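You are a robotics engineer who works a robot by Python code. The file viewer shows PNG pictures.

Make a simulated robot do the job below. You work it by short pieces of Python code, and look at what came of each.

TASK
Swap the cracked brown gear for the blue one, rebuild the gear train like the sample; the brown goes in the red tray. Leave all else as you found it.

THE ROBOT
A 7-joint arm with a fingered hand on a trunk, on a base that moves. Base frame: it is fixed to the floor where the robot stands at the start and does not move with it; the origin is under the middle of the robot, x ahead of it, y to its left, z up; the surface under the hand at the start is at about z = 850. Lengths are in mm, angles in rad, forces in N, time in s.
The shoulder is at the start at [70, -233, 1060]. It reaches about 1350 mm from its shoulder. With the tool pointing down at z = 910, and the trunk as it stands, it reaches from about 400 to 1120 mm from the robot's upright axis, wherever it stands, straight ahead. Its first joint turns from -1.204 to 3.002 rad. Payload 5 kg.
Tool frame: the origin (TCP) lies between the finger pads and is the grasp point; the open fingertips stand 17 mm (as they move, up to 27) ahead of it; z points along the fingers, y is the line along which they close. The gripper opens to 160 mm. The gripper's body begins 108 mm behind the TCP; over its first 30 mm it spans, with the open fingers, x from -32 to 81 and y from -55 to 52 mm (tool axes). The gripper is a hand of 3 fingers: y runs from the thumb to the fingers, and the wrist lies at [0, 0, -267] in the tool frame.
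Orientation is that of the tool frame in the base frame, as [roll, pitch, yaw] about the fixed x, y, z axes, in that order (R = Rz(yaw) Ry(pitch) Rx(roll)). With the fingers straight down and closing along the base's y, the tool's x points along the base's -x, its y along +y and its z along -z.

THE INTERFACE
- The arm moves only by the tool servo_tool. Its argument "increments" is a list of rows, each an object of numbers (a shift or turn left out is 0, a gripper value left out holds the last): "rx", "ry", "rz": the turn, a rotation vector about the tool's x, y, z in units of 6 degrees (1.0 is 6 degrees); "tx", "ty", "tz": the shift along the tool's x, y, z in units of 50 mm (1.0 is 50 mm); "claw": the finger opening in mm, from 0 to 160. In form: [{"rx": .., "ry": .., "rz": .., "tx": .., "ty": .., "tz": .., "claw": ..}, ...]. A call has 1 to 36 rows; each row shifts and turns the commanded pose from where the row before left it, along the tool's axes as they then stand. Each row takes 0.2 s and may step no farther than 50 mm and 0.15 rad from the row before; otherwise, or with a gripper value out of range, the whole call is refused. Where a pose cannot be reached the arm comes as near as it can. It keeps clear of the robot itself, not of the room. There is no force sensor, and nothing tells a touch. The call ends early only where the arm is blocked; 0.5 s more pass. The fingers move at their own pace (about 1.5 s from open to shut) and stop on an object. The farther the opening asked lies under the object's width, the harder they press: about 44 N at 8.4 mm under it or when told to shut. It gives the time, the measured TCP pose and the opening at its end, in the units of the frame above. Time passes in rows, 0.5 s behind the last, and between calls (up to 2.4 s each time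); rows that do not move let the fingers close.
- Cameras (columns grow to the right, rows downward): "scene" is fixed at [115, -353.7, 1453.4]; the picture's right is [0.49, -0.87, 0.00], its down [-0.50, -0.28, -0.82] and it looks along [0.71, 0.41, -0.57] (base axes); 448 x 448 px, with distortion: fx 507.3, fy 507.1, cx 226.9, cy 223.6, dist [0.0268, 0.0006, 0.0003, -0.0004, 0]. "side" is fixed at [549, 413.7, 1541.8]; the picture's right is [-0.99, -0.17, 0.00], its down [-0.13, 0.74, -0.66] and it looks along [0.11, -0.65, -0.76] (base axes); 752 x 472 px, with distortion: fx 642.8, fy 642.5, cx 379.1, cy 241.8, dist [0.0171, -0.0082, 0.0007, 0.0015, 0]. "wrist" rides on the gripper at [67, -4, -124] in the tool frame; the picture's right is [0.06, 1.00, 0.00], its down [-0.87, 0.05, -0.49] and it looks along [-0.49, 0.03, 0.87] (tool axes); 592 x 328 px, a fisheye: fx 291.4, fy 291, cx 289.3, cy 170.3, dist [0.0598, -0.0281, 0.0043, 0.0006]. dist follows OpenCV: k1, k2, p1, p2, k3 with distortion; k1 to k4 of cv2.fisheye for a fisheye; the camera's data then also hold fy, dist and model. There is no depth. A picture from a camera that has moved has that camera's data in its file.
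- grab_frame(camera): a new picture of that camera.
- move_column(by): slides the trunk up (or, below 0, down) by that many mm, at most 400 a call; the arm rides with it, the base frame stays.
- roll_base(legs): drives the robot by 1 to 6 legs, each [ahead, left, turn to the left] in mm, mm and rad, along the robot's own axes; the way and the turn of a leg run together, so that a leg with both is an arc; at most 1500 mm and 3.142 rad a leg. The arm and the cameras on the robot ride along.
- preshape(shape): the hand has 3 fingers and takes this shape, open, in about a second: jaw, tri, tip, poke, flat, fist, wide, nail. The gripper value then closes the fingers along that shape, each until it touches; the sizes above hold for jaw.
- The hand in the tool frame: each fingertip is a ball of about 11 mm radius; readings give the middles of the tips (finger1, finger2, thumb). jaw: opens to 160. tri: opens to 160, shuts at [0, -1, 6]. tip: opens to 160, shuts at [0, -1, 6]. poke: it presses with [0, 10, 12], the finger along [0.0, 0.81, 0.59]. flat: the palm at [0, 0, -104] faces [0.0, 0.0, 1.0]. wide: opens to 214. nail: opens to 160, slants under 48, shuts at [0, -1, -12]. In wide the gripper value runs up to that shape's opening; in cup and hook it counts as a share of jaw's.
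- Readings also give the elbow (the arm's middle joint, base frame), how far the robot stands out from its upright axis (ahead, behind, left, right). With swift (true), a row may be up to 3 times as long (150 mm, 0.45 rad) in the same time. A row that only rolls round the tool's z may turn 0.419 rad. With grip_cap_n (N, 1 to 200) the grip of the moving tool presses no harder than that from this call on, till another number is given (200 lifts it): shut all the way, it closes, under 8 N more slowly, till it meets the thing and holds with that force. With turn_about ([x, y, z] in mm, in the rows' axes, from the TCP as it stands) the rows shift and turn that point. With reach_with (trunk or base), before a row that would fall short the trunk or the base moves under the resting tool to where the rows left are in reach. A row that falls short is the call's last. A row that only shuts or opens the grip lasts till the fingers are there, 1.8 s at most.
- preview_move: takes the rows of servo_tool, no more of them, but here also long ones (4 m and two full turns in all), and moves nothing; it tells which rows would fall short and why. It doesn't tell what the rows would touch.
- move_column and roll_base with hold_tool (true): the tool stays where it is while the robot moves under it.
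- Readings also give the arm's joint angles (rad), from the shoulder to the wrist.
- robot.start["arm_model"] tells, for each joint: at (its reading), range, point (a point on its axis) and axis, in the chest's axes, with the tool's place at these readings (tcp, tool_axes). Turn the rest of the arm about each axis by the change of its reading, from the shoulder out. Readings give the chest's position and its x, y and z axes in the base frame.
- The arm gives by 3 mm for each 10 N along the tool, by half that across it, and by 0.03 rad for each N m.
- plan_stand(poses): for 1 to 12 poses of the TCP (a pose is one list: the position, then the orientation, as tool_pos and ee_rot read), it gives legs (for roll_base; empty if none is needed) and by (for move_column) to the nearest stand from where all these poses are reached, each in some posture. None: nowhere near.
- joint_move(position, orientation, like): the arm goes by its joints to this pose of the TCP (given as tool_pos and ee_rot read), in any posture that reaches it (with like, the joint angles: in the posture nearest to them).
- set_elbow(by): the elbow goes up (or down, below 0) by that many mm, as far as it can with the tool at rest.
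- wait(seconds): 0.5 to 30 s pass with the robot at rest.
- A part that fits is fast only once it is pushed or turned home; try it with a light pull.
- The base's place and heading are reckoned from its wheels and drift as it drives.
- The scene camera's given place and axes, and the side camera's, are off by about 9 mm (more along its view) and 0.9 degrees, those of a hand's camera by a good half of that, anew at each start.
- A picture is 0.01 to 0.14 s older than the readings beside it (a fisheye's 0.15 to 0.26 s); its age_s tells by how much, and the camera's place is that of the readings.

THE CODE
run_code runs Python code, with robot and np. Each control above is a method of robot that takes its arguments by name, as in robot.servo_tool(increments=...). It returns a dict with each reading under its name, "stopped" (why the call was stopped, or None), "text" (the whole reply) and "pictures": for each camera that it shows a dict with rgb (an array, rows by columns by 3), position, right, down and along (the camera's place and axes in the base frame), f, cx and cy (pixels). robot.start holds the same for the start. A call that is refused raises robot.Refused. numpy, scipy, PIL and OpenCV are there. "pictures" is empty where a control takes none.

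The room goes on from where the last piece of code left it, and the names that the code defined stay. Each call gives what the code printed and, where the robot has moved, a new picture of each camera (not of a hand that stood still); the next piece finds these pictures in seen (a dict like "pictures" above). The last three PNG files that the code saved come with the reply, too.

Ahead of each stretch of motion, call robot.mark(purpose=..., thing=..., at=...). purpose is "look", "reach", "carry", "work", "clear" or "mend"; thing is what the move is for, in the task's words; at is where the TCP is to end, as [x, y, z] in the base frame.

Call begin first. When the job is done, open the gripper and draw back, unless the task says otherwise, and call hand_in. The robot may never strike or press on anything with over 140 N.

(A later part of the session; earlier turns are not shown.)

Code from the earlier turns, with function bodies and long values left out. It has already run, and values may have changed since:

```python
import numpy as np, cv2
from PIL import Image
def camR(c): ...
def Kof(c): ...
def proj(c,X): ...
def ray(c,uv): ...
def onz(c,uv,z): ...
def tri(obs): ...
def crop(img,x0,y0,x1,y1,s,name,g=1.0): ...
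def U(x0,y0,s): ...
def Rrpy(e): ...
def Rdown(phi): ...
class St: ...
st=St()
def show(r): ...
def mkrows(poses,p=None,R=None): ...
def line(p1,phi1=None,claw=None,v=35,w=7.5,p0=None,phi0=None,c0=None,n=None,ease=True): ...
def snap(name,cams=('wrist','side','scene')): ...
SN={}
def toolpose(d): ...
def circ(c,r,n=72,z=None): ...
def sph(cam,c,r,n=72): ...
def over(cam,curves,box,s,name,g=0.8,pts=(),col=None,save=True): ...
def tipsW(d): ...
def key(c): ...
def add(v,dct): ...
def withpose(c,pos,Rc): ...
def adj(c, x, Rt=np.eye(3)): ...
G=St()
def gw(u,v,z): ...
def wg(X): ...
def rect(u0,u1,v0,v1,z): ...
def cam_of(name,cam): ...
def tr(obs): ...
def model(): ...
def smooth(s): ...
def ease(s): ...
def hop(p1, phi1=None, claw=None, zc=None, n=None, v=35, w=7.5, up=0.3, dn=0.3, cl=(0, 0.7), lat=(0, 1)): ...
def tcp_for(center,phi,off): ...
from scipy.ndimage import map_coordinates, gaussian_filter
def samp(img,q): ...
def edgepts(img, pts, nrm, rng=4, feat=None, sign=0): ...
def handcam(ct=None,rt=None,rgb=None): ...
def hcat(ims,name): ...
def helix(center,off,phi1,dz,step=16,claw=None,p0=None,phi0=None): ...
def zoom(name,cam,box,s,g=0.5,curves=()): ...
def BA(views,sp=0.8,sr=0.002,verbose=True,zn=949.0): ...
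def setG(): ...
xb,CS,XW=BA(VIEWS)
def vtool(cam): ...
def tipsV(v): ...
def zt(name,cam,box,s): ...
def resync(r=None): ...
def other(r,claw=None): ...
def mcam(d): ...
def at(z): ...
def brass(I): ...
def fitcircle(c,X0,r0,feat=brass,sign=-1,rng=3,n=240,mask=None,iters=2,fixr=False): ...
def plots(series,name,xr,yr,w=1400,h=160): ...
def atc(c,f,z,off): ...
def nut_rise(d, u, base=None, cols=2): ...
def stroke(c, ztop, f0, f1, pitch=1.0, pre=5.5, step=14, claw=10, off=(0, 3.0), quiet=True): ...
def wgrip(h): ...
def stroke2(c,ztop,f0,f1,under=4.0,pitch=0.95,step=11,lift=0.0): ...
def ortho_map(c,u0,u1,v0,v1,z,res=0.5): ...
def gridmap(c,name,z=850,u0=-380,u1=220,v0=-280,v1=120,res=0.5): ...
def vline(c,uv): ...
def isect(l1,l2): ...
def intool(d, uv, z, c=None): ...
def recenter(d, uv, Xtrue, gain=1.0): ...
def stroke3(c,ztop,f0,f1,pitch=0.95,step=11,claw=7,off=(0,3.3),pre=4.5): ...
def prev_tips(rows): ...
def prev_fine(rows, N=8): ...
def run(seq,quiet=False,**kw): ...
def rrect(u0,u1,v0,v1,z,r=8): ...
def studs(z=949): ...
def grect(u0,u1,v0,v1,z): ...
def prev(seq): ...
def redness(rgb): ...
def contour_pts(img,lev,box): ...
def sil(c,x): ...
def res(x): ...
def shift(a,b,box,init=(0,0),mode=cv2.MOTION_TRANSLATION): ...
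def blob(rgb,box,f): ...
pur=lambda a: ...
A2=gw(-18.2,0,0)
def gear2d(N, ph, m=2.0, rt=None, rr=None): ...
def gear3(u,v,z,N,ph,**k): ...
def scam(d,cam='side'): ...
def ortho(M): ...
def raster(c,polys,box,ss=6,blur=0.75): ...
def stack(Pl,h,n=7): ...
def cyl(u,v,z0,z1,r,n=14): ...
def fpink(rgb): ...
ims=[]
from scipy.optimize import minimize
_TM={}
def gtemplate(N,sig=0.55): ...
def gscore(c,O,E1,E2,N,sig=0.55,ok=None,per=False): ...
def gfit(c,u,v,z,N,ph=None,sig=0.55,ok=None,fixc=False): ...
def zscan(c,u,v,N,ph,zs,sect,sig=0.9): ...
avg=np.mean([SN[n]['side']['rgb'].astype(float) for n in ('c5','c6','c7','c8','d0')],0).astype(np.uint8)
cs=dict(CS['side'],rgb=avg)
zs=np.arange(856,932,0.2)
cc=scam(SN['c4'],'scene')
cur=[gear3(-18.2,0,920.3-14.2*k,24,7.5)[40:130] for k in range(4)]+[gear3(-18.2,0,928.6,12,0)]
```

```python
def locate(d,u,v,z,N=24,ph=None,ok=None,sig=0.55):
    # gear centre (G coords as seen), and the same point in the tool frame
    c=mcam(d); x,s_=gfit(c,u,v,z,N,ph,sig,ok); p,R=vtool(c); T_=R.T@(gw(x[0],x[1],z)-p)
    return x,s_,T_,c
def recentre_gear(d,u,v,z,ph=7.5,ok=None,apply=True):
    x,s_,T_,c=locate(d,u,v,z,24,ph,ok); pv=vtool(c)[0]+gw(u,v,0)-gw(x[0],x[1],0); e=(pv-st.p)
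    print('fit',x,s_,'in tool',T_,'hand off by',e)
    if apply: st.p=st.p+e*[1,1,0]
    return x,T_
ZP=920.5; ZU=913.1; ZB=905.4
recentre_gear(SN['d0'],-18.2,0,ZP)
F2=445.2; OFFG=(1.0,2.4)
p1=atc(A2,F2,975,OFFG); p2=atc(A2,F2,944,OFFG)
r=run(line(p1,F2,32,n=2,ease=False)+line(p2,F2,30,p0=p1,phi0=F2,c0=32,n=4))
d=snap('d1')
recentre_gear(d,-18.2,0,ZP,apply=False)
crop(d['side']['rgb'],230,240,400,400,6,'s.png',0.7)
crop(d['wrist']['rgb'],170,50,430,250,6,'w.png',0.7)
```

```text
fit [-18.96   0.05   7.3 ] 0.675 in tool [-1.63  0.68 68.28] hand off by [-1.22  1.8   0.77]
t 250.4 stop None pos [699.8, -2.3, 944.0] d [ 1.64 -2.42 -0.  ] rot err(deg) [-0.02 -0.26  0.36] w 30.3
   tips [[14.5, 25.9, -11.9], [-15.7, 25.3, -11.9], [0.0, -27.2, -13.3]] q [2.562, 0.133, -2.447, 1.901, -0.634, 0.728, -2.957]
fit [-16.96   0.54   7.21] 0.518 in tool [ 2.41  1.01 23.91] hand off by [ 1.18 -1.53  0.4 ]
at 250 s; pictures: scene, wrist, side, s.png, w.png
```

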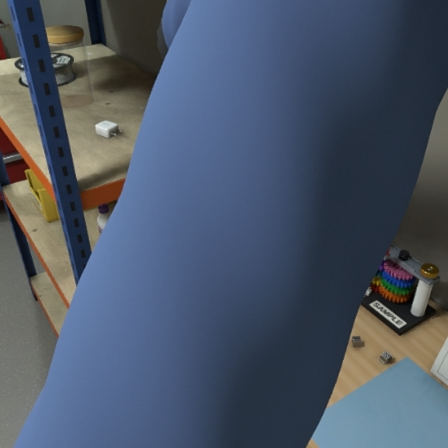

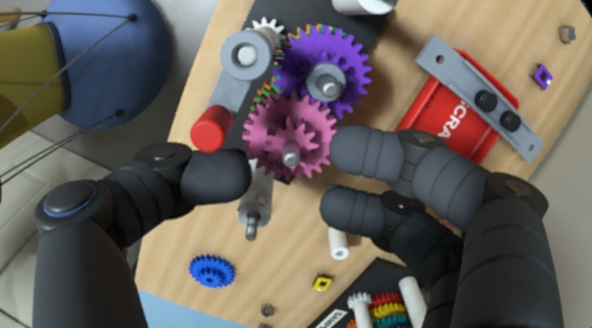

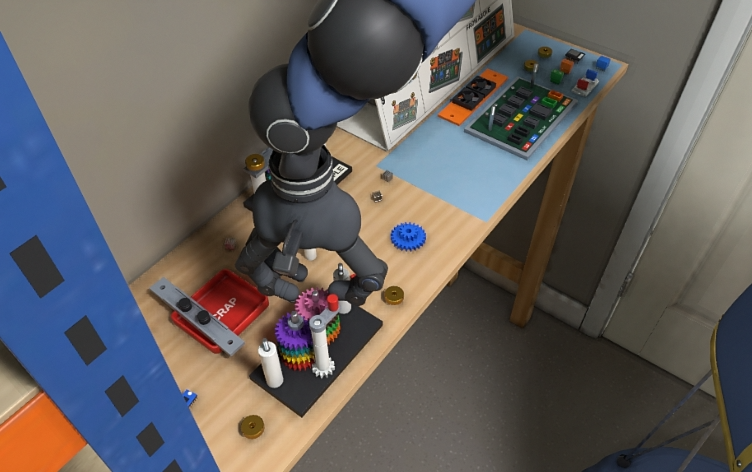

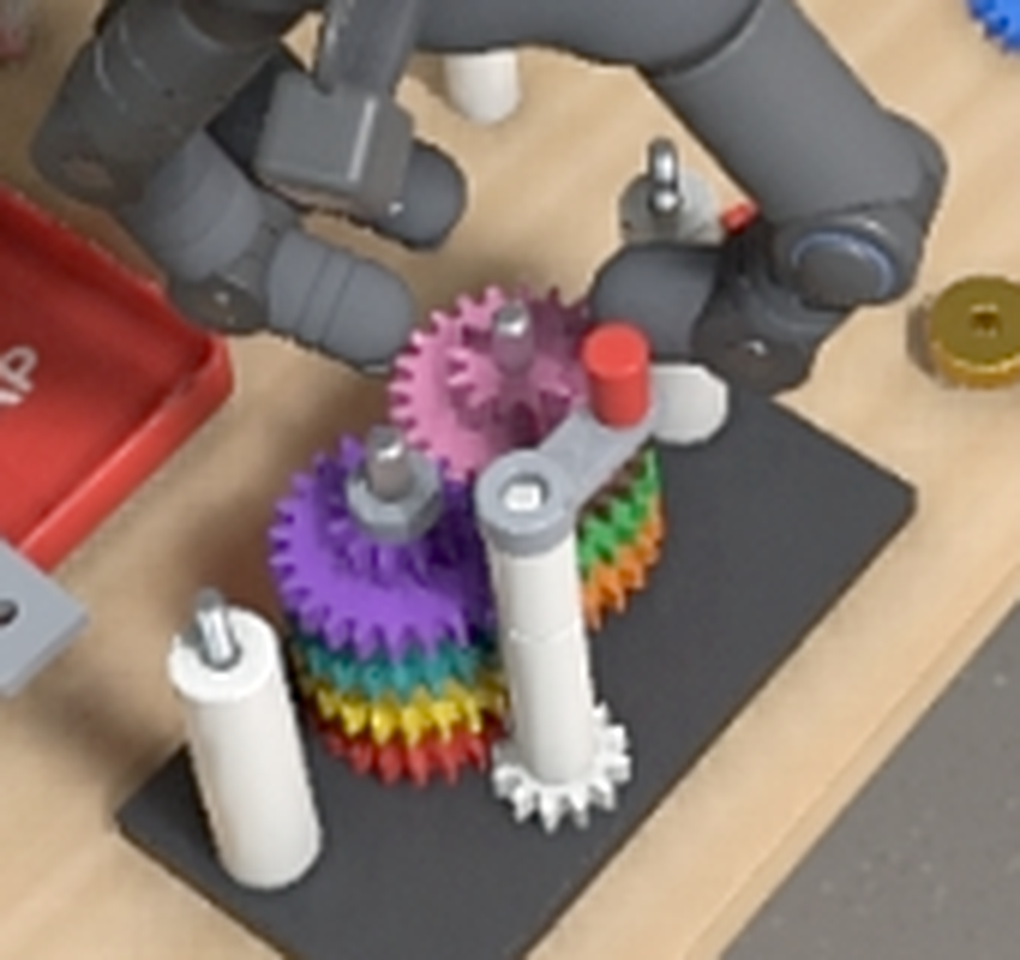

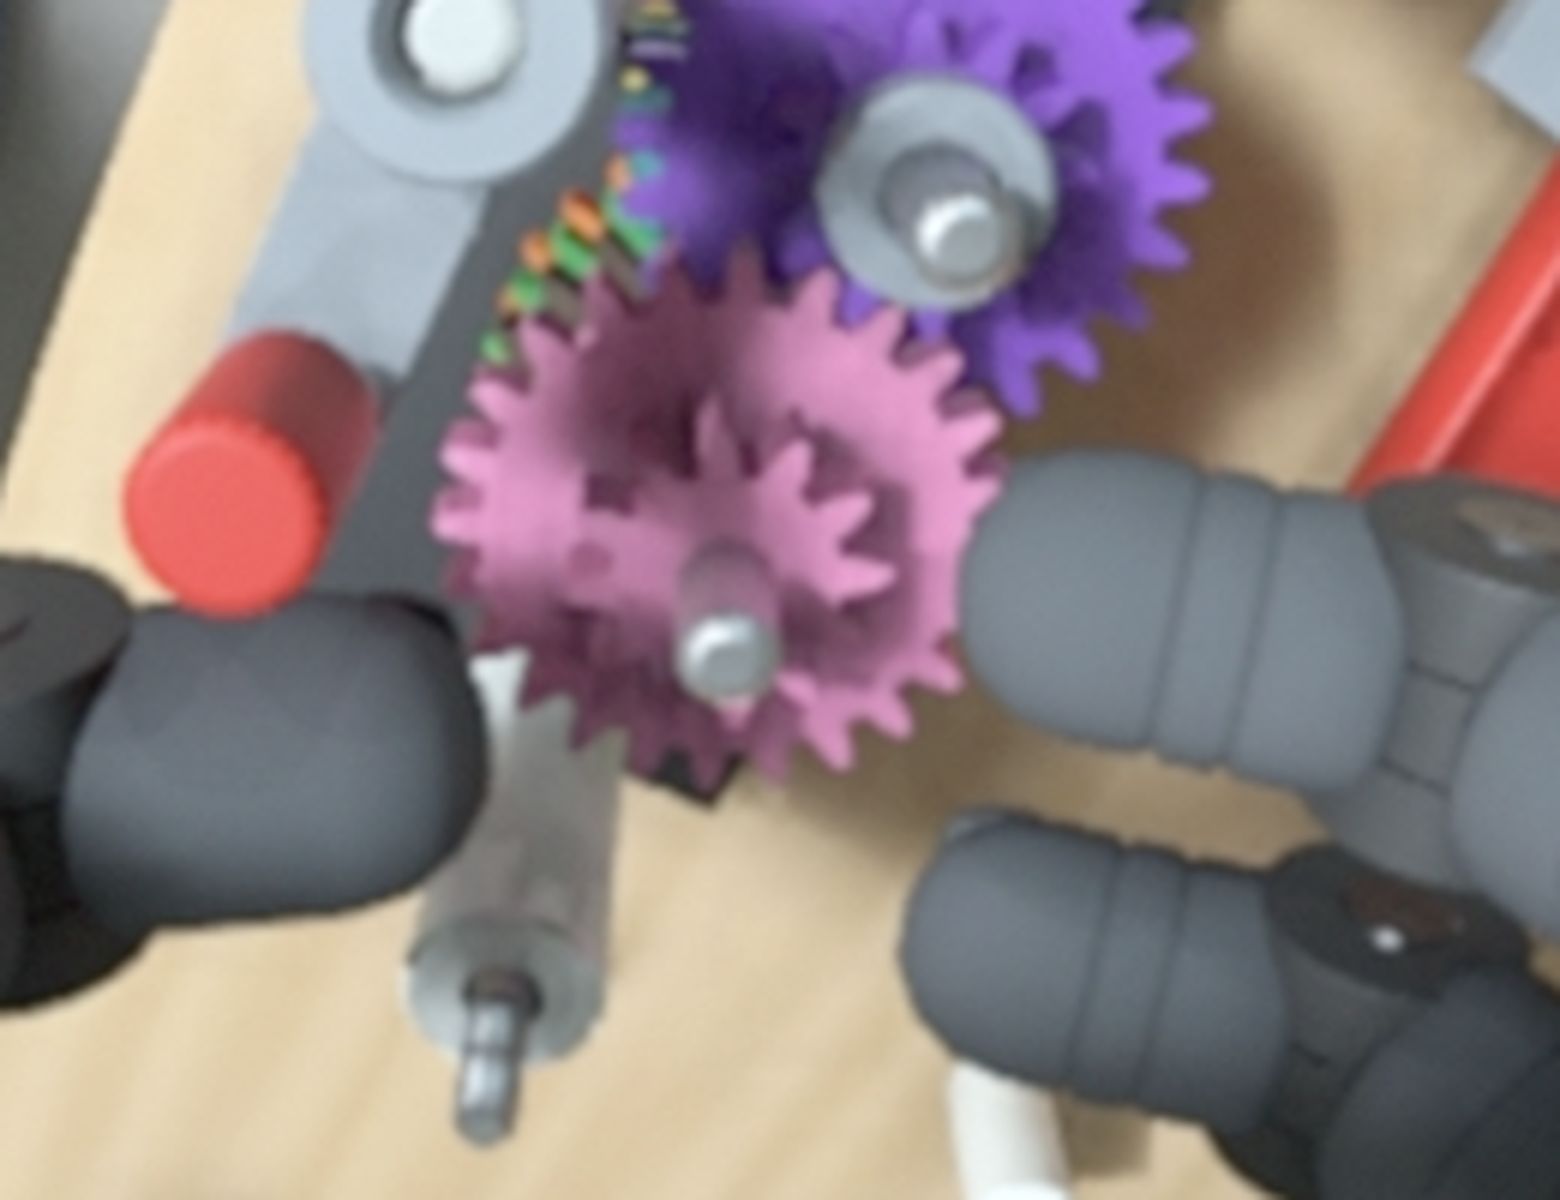

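```python
recentre_gear(SN['d1'],-18.2,0,ZP)
p1=atc(A2,F2,936,OFFG); p2=atc(A2,F2,922.2,OFFG)
r=run([(p1,F2,30)]+line(p2,F2,30,p0=p1,n=3))
d=snap('d2')
recentre_gear(d,-18.2,0,ZP,apply=False)
crop(d['side']['rgb'],230,240,400,400,6,'s.png',0.7)
crop(d['wrist']['rgb'],170,50,430,250,6,'w.png',0.7)
```

```text
fit [-16.96   0.54   7.21] 0.518 in tool [ 2.41  1.01 23.91] hand off by [ 1.18 -1.53  0.4 ]
t 251.5 stop None pos [698.5, 0.1, 924.4] d [0.26 0.   2.2 ] rot err(deg) [-0.02 -0.26  0.36] w 30.3
   tips [[14.5, 25.9, -11.9], [-15.7, 25.3, -11.9], [0.0, -27.2, -13.3]] q [2.536, 0.129, -2.445, 1.913, -0.628, 0.693, -2.946]
fit [-17.8    0.08   7.47] 0.406 in tool [1.01 1.99 4.1 ] hand off by [ 0.34 -0.02  2.39]
at 252 s; pictures: scene, wrist, side, s.png, w.png
```

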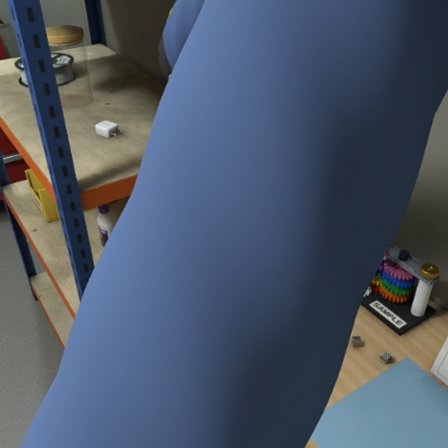

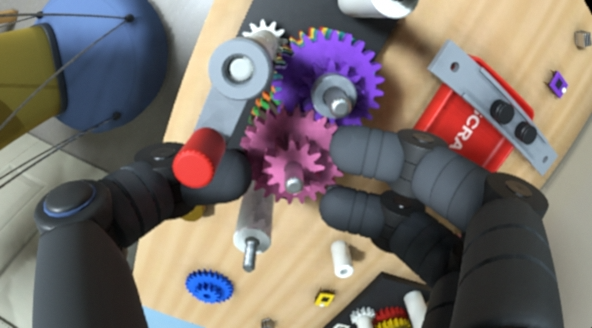

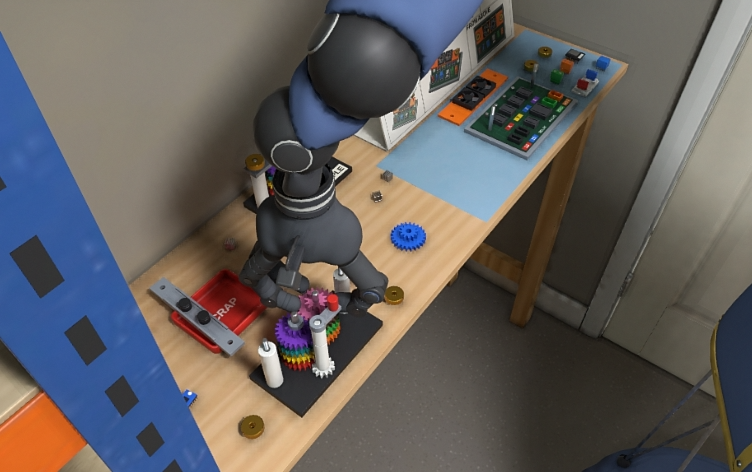

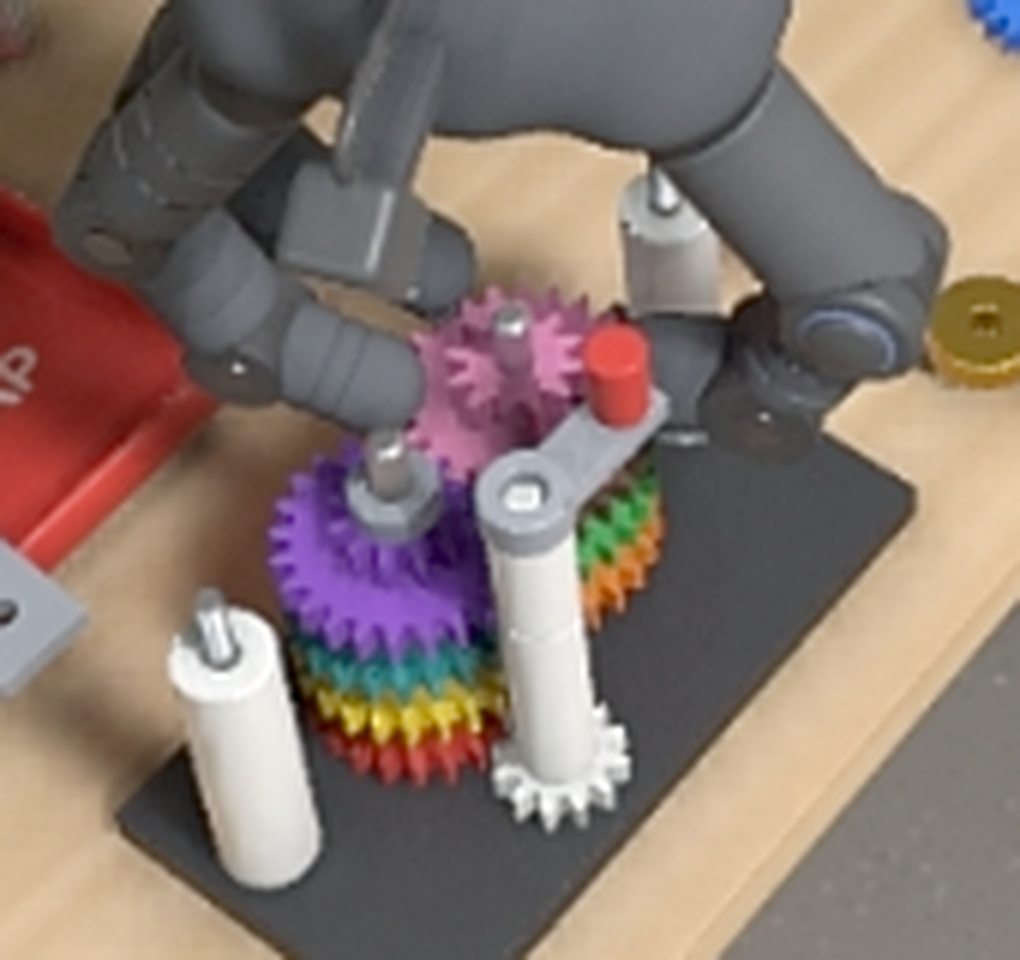

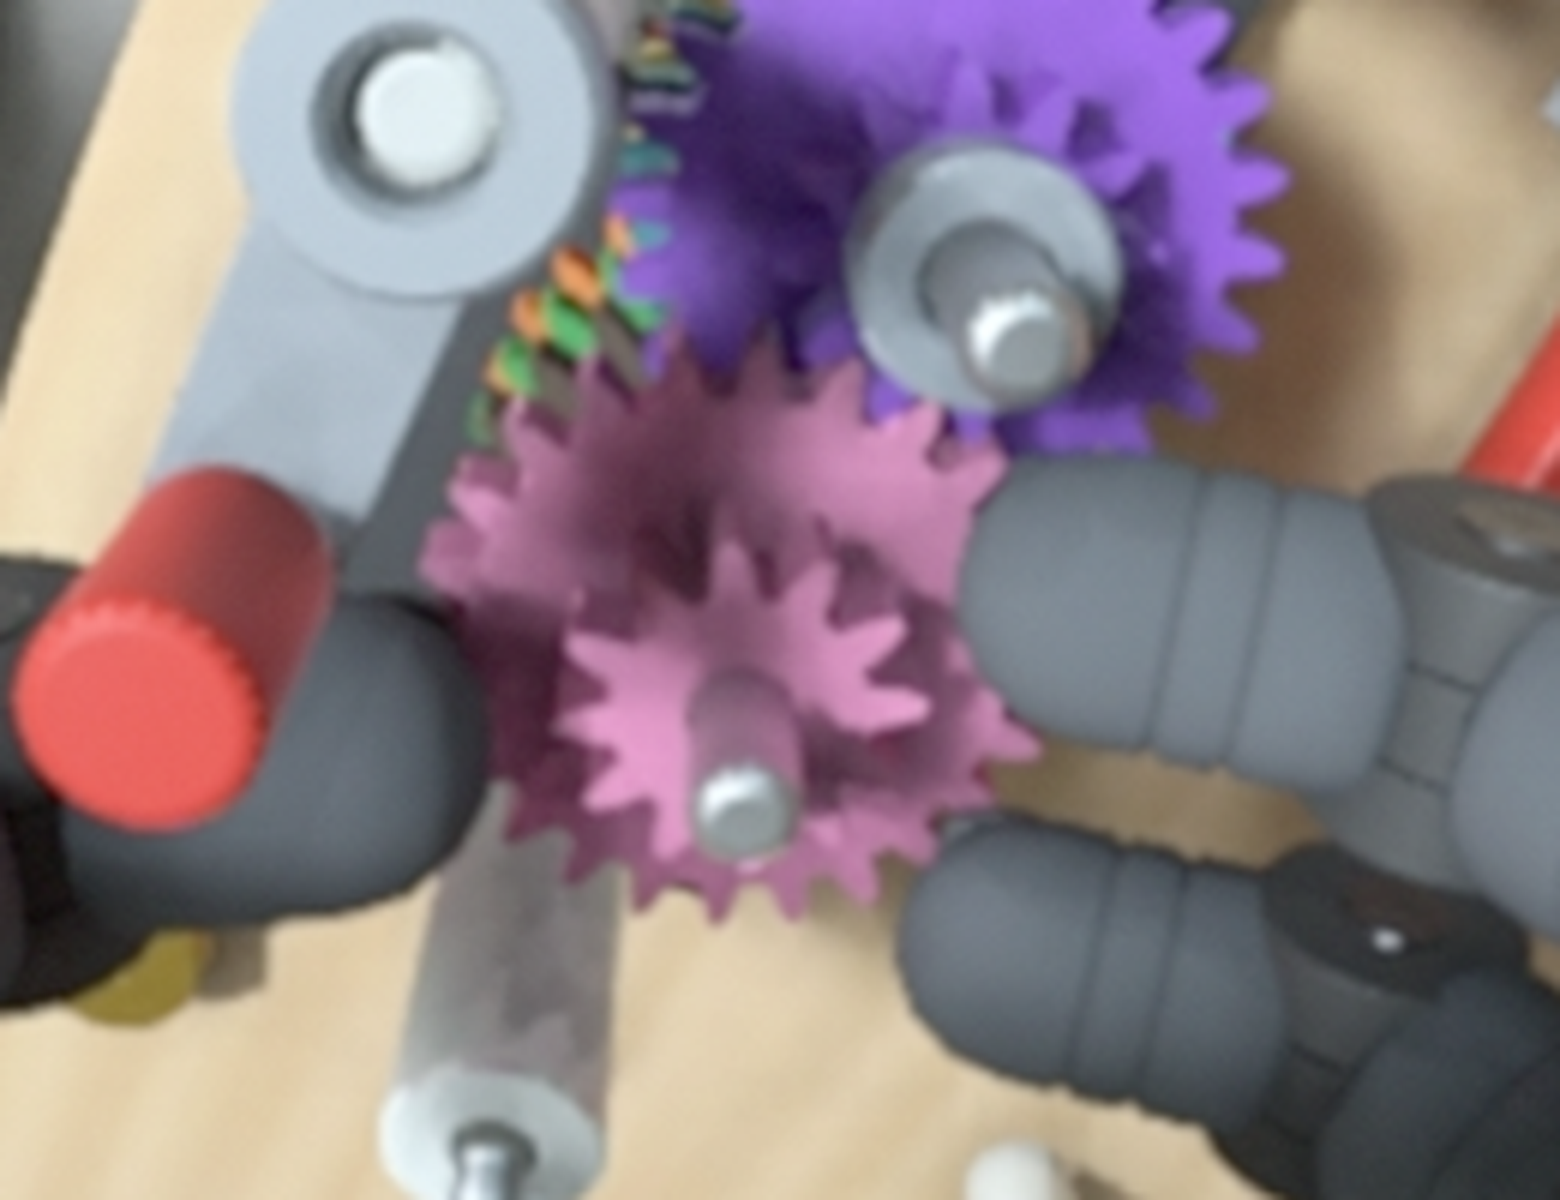

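```python
def fit6(d,feats,x0=None):
    # hand position (3 dof) from gear templates at known places
    c0=mcam(d); c0['up']=cv2.resize(c0['rgb'].astype(np.float32),None,fx=4,fy=4,interpolation=cv2.INTER_CUBIC)
    def sc_(x):
        c=dict(c0); c['position']=c0['position']+x[:3]; t=0
        for k,(u,v,z,N,ph) in enumerate(feats):
            a=np.radians(ph+x[3]); t+=gscore(c,gw(u,v,z),np.cos(a)*G.u+np.sin(a)*G.v,-np.sin(a)*G.u+np.cos(a)*G.v,N,0.45)
        return -t
    x0=np.zeros(4) if x0 is None else np.array(x0,float)
    o_=minimize(sc_,x0,method='Nelder-Mead',options=dict(initial_simplex=np.vstack([x0,x0+np.diag([.6,.6,1.,.5])]),xatol=0.01,fatol=1e-5))
    return vtool(c0)[0]+o_.x[:3],o_.x[3],-o_.fun
FE=[(-18.2,0,ZP,24,7.5),(18.2,0,ZU,24,7.5),(-18.2,0,ZP+8.2,12,0)]
for n in ('d0','d1','d2'):
    p_,a_,s_=fit6(SN[n],FE,[0.3,0.6,0,0] if n=='d0' else [0,-1,0,0] if n=='d1' else None); print(n,p_,'cmd',SN[n]['cmd'][0],a_,s_, SN[n]['r']['tool_pos'])
a,b=SN['d1'],SN['d2']
for box,z in (((272,248,298,277),1065),((355,272,390,298),975),((270,170,325,205),1110)):
    c=np.array([(box[0]+box[2])/2,(box[1]+box[3])/2]); X=onz(CS['side'],c,z)
    dP=np.array([-0.9,1.5,-21.8]); e=proj(CS['side'],X+dP)[0]-c
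    try: print(shift(a['side']['rgb'],b['side']['rgb'],box,e),'expected',e,'per mm z',proj(CS['side'],X-[0,0,1])[0]-c)
    except Exception as ex: print('x')
```

```text
d0 [699.42   2.39 987.19] cmd [700.68   0.92 988.  ] 0.10098399193857308 1.6110996007919312 [699.1, 0.9, 986.7]
d1 [699.33  -0.58 945.84] cmd [698.16   0.12 944.  ] -0.23174401246093523 1.416754961013794 [699.8, -2.3, 944.0]
d2 [698.57   0.95 925.66] cmd [698.24   0.1  922.2 ] 0.0933774607543203 1.4455947875976562 [698.5, 0.1, 924.4]
(array([ 3.12, 14.21]), 0.891) expected [ 3.01 14.99] per mm z [0.12 0.64]
(array([ 0.86, 12.09]), 0.678) expected [ 0.78 12.6 ] per mm z [0.01 0.54]
(array([ 2.55, 17.05]), 0.979) expected [ 2.7  16.72] per mm z [0.1  0.73]
at 252 s; pictures: none, as the robot has not moved
```

```python
pg=st.p.copy(); pg[2]=923.0
r=run([(pg,F2,30),(pg,F2,13)],grip_cap_n=8)
d=snap('d3')
recentre_gear(d,-18.2,0,ZP,apply=False)
crop(d['side']['rgb'],230,240,400,400,6,'s.png',0.7)
crop(d['wrist']['rgb'],170,50,430,250,6,'w.png',0.7)
```

```text
t 252.8 stop None pos [699.5, -0.8, 923.3] d [ 1.26 -0.9   0.3 ] rot err(deg) [-0.02 -0.26  0.36] w 17.6
   tips [[15.1, 19.3, -11.4], [-15.3, 17.9, -11.7], [-0.2, -21.3, -14.6]] q [2.538, 0.131, -2.447, 1.913, -0.628, 0.691, -2.946]
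fit [-17.55   0.77   8.23] 0.245 in tool [0.89 3.17 2.9 ] hand off by [-0.82  0.18  0.38]
at 253 s; pictures: scene, wrist, side, s.png, w.png
```

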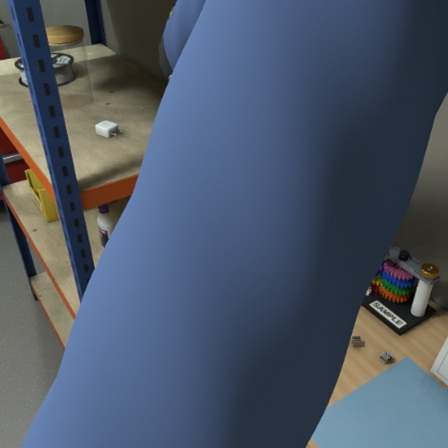

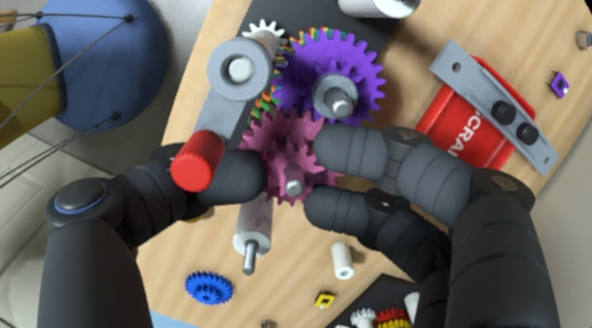

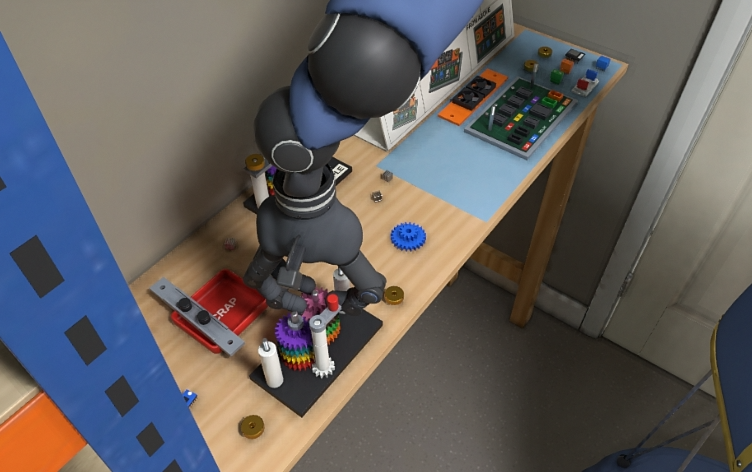

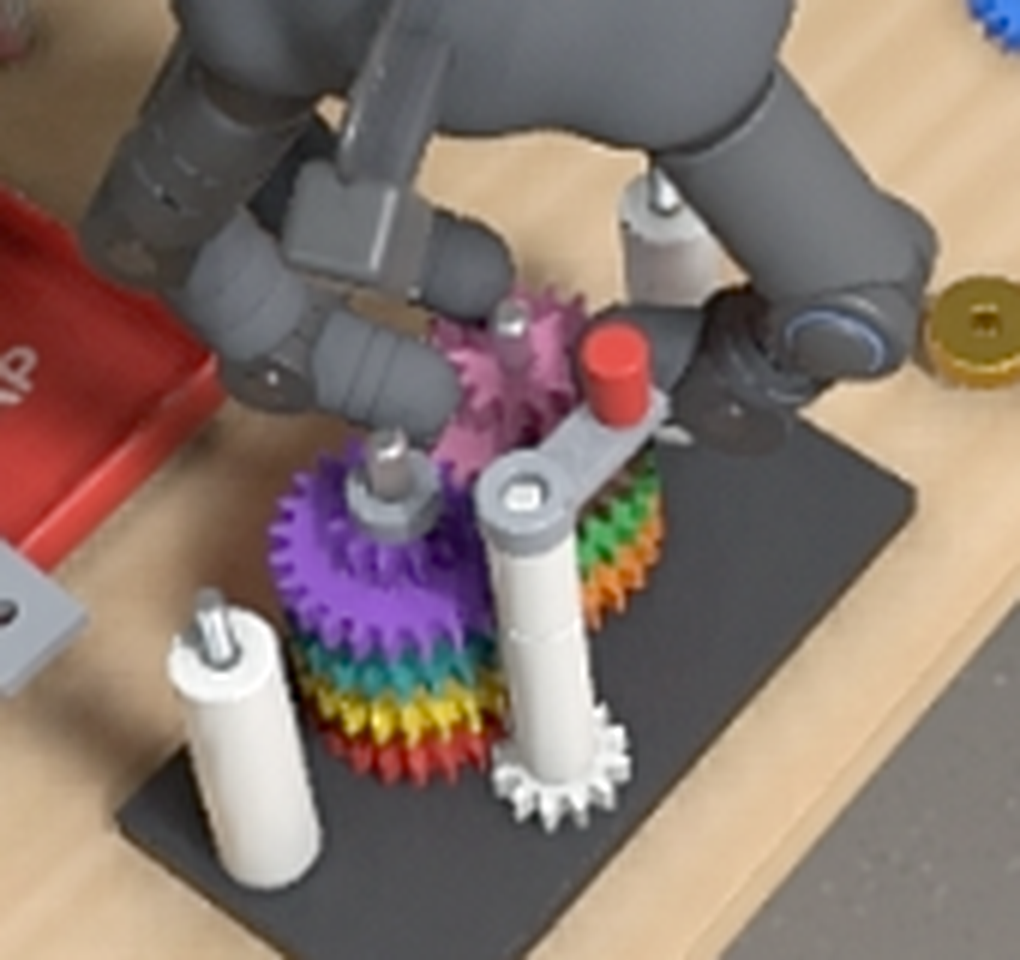

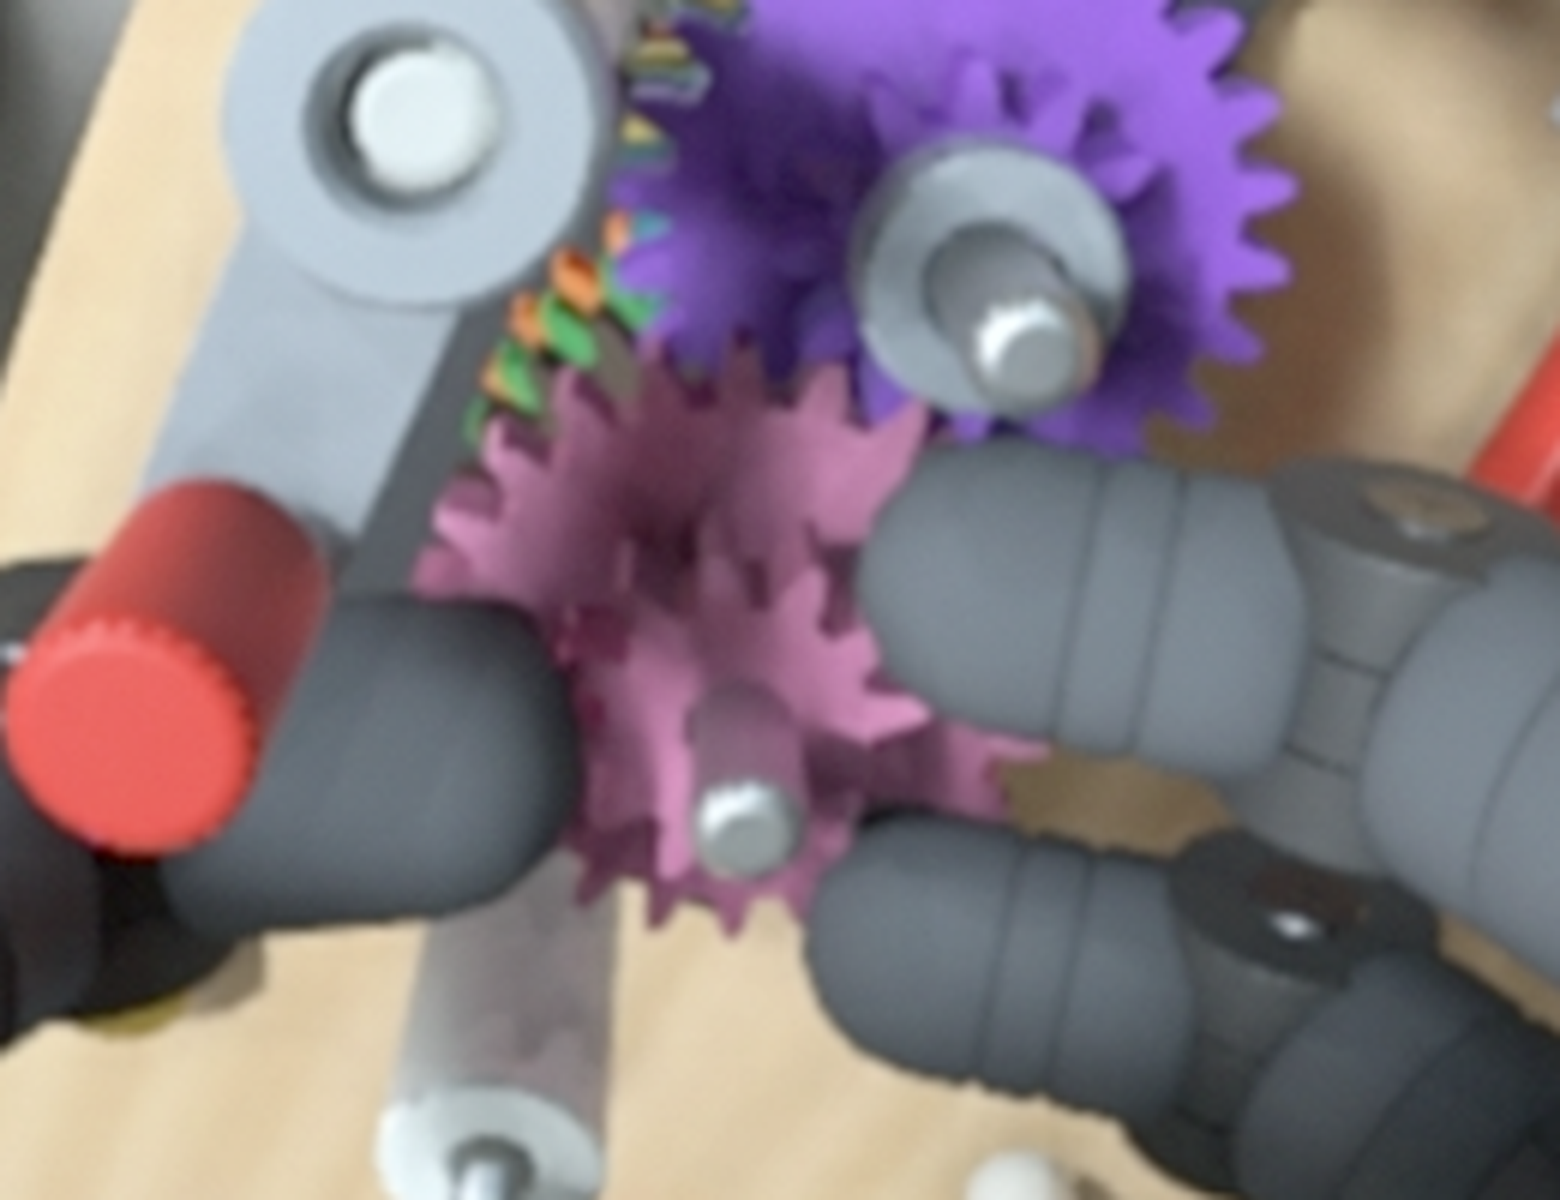

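```python
PKP=gw(-190,-62,0)
robot.mark(purpose='carry',thing='pink gear (to the table for now)',at=[float(PKP[0]),float(PKP[1]),860.])
pg=st.p.copy()
r=run([(pg+[0,0,dz],F2,13) for dz in (2,6,12)])
d=snap('d4')
x,s_,T_,c=locate(d,-18.2,0,ZP+12); print(x,s_,T_)
crop(d['side']['rgb'],230,240,400,400,6,'s.png',0.7)
crop(d['wrist']['rgb'],170,50,430,250,6,'w.png',0.7)
```

```text
t 253.7 stop None pos [697.4, 0.2, 935.1] d [-0.84  0.1   0.1 ] rot err(deg) [ 0.03 -0.32  0.48] w 15.7
   tips [[16.3, 19.6, -11.2], [-14.1, 18.3, -10.9], [0.4, -19.5, -13.9]] q [2.552, 0.133, -2.443, 1.908, -0.634, 0.71, -2.951]
[-18.46   1.77  10.02] 0.305 [0.72 2.   3.67]
at 254 s; pictures: scene, wrist, side, s.png, w.png
```

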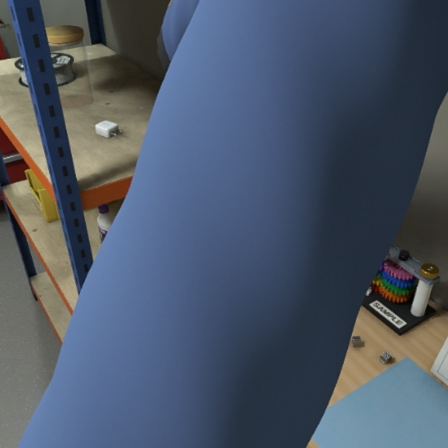

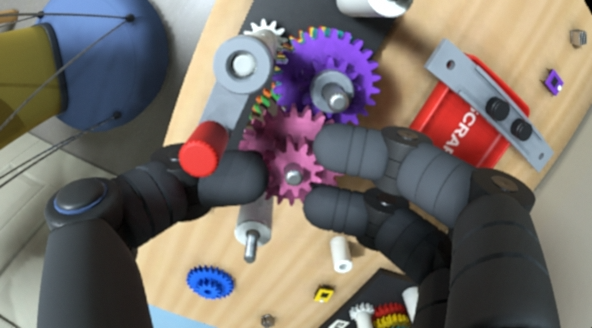

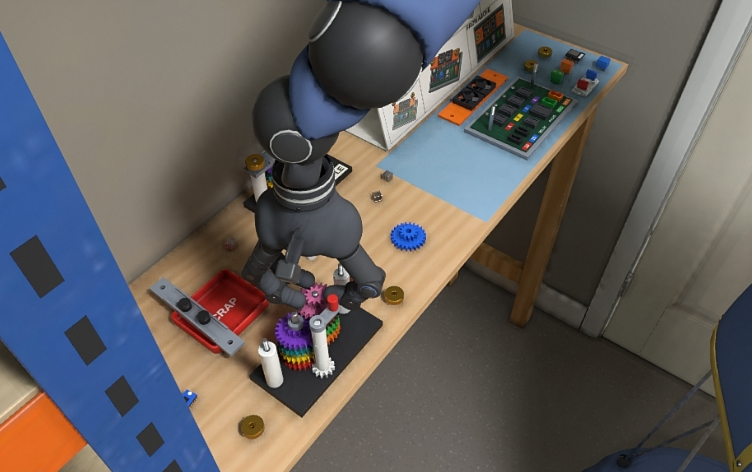

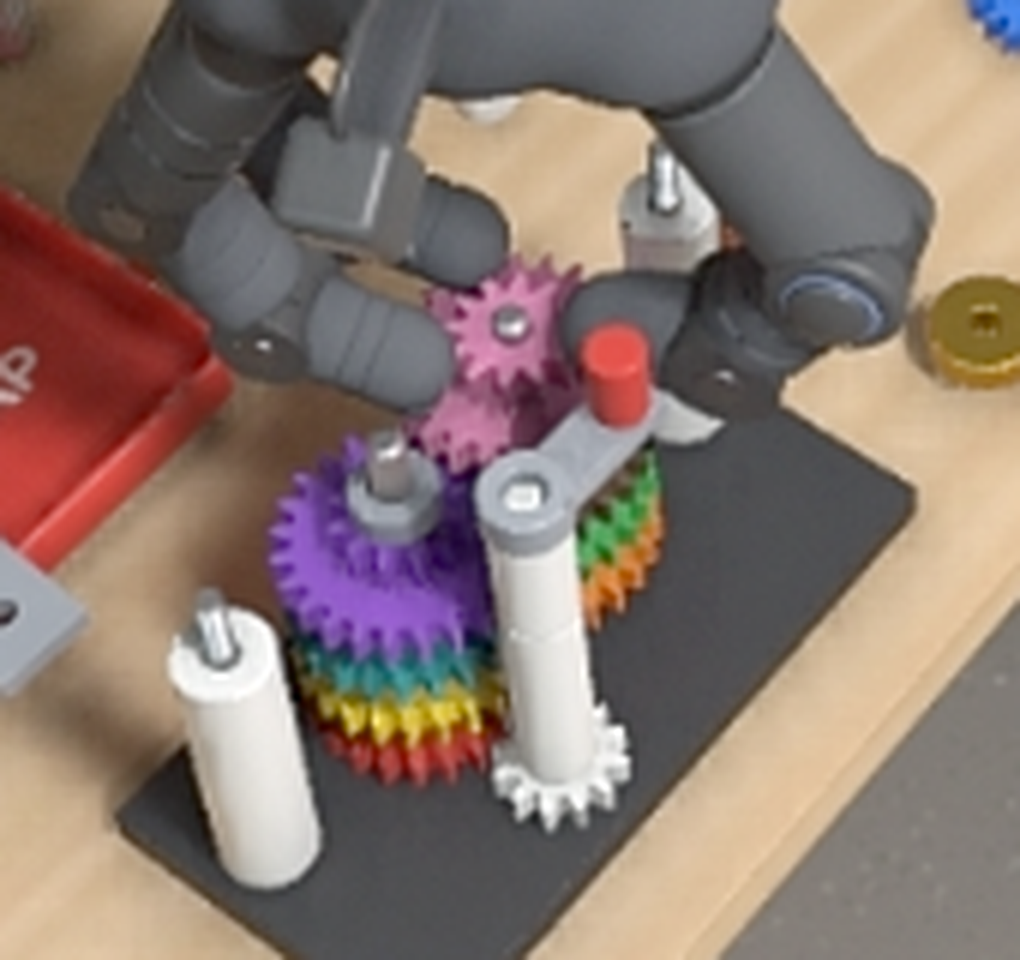

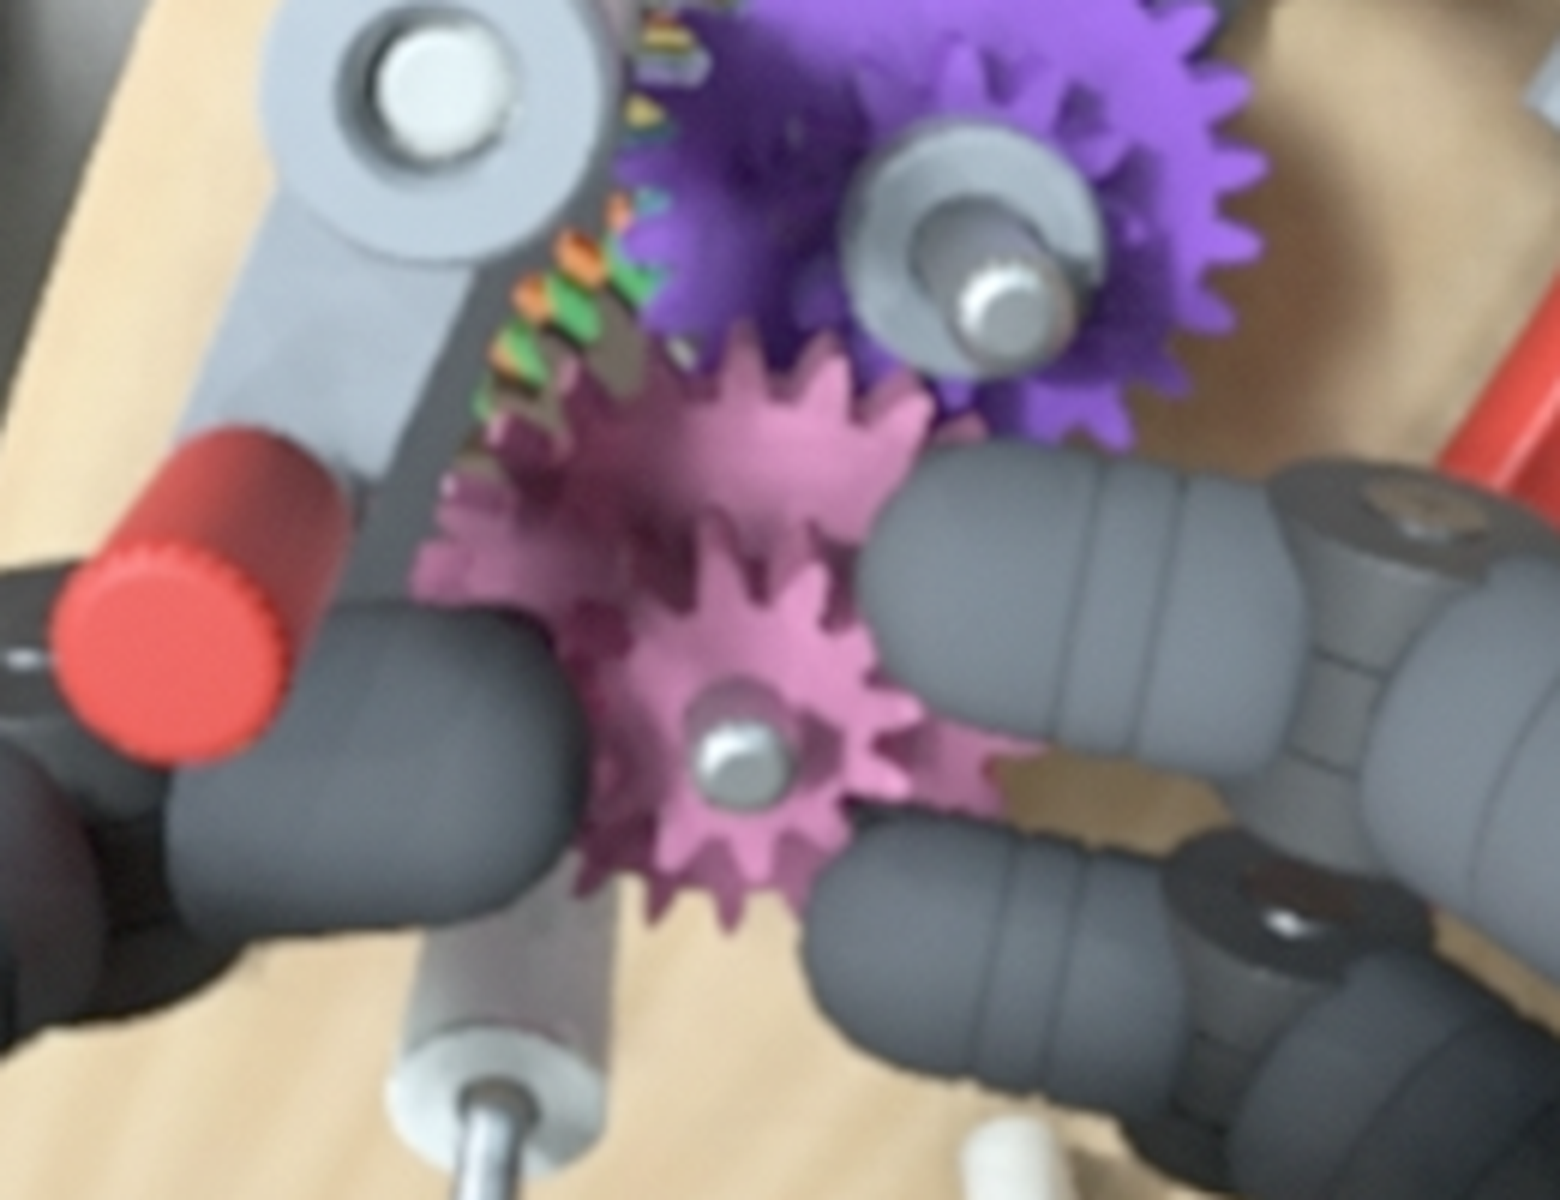

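```python
PKP=gw(-168,22,0); FPK=428
tgt=atc(PKP,FPK,858.8,OFFG)
robot.mark(purpose='carry',thing='pink gear (to the table for now)',at=list(map(float,tgt)))
r=run([(pg+[0,0,dz],F2,13) for dz in (19,27,35,43)])
d=snap('d5')
x,s_,T_,c=locate(d,-18.2,0,ZP+43); print(x,s_,T_)
x,s_,T_,c=locate(d,-18.2,0,ZP+43+8.2,12); print(x,s_,T_)
crop(d['side']['rgb'],230,220,400,380,6,'s.png',0.7)
crop(d['wrist']['rgb'],170,50,430,250,6,'w.png',0.7)
```

```text
t 255.0 stop None pos [697.0, -1.2, 964.9] d [-1.24 -1.3  -1.1 ] rot err(deg) [-0.03 -0.32  0.53] w 11.6
   tips [[14.9, 16.9, -12.5], [-15.0, 16.5, -11.6], [0.6, -18.2, -13.3]] q [2.587, 0.138, -2.435, 1.892, -0.649, 0.761, -2.965]
[-16.5   -3.6    5.11] 0.176 [-0.32  7.84  2.96]
[-21.38   5.18   6.37] 0.304 [-1.5  -2.09 -5.3 ]
at 255 s; pictures: scene, wrist, side, s.png, w.png
```

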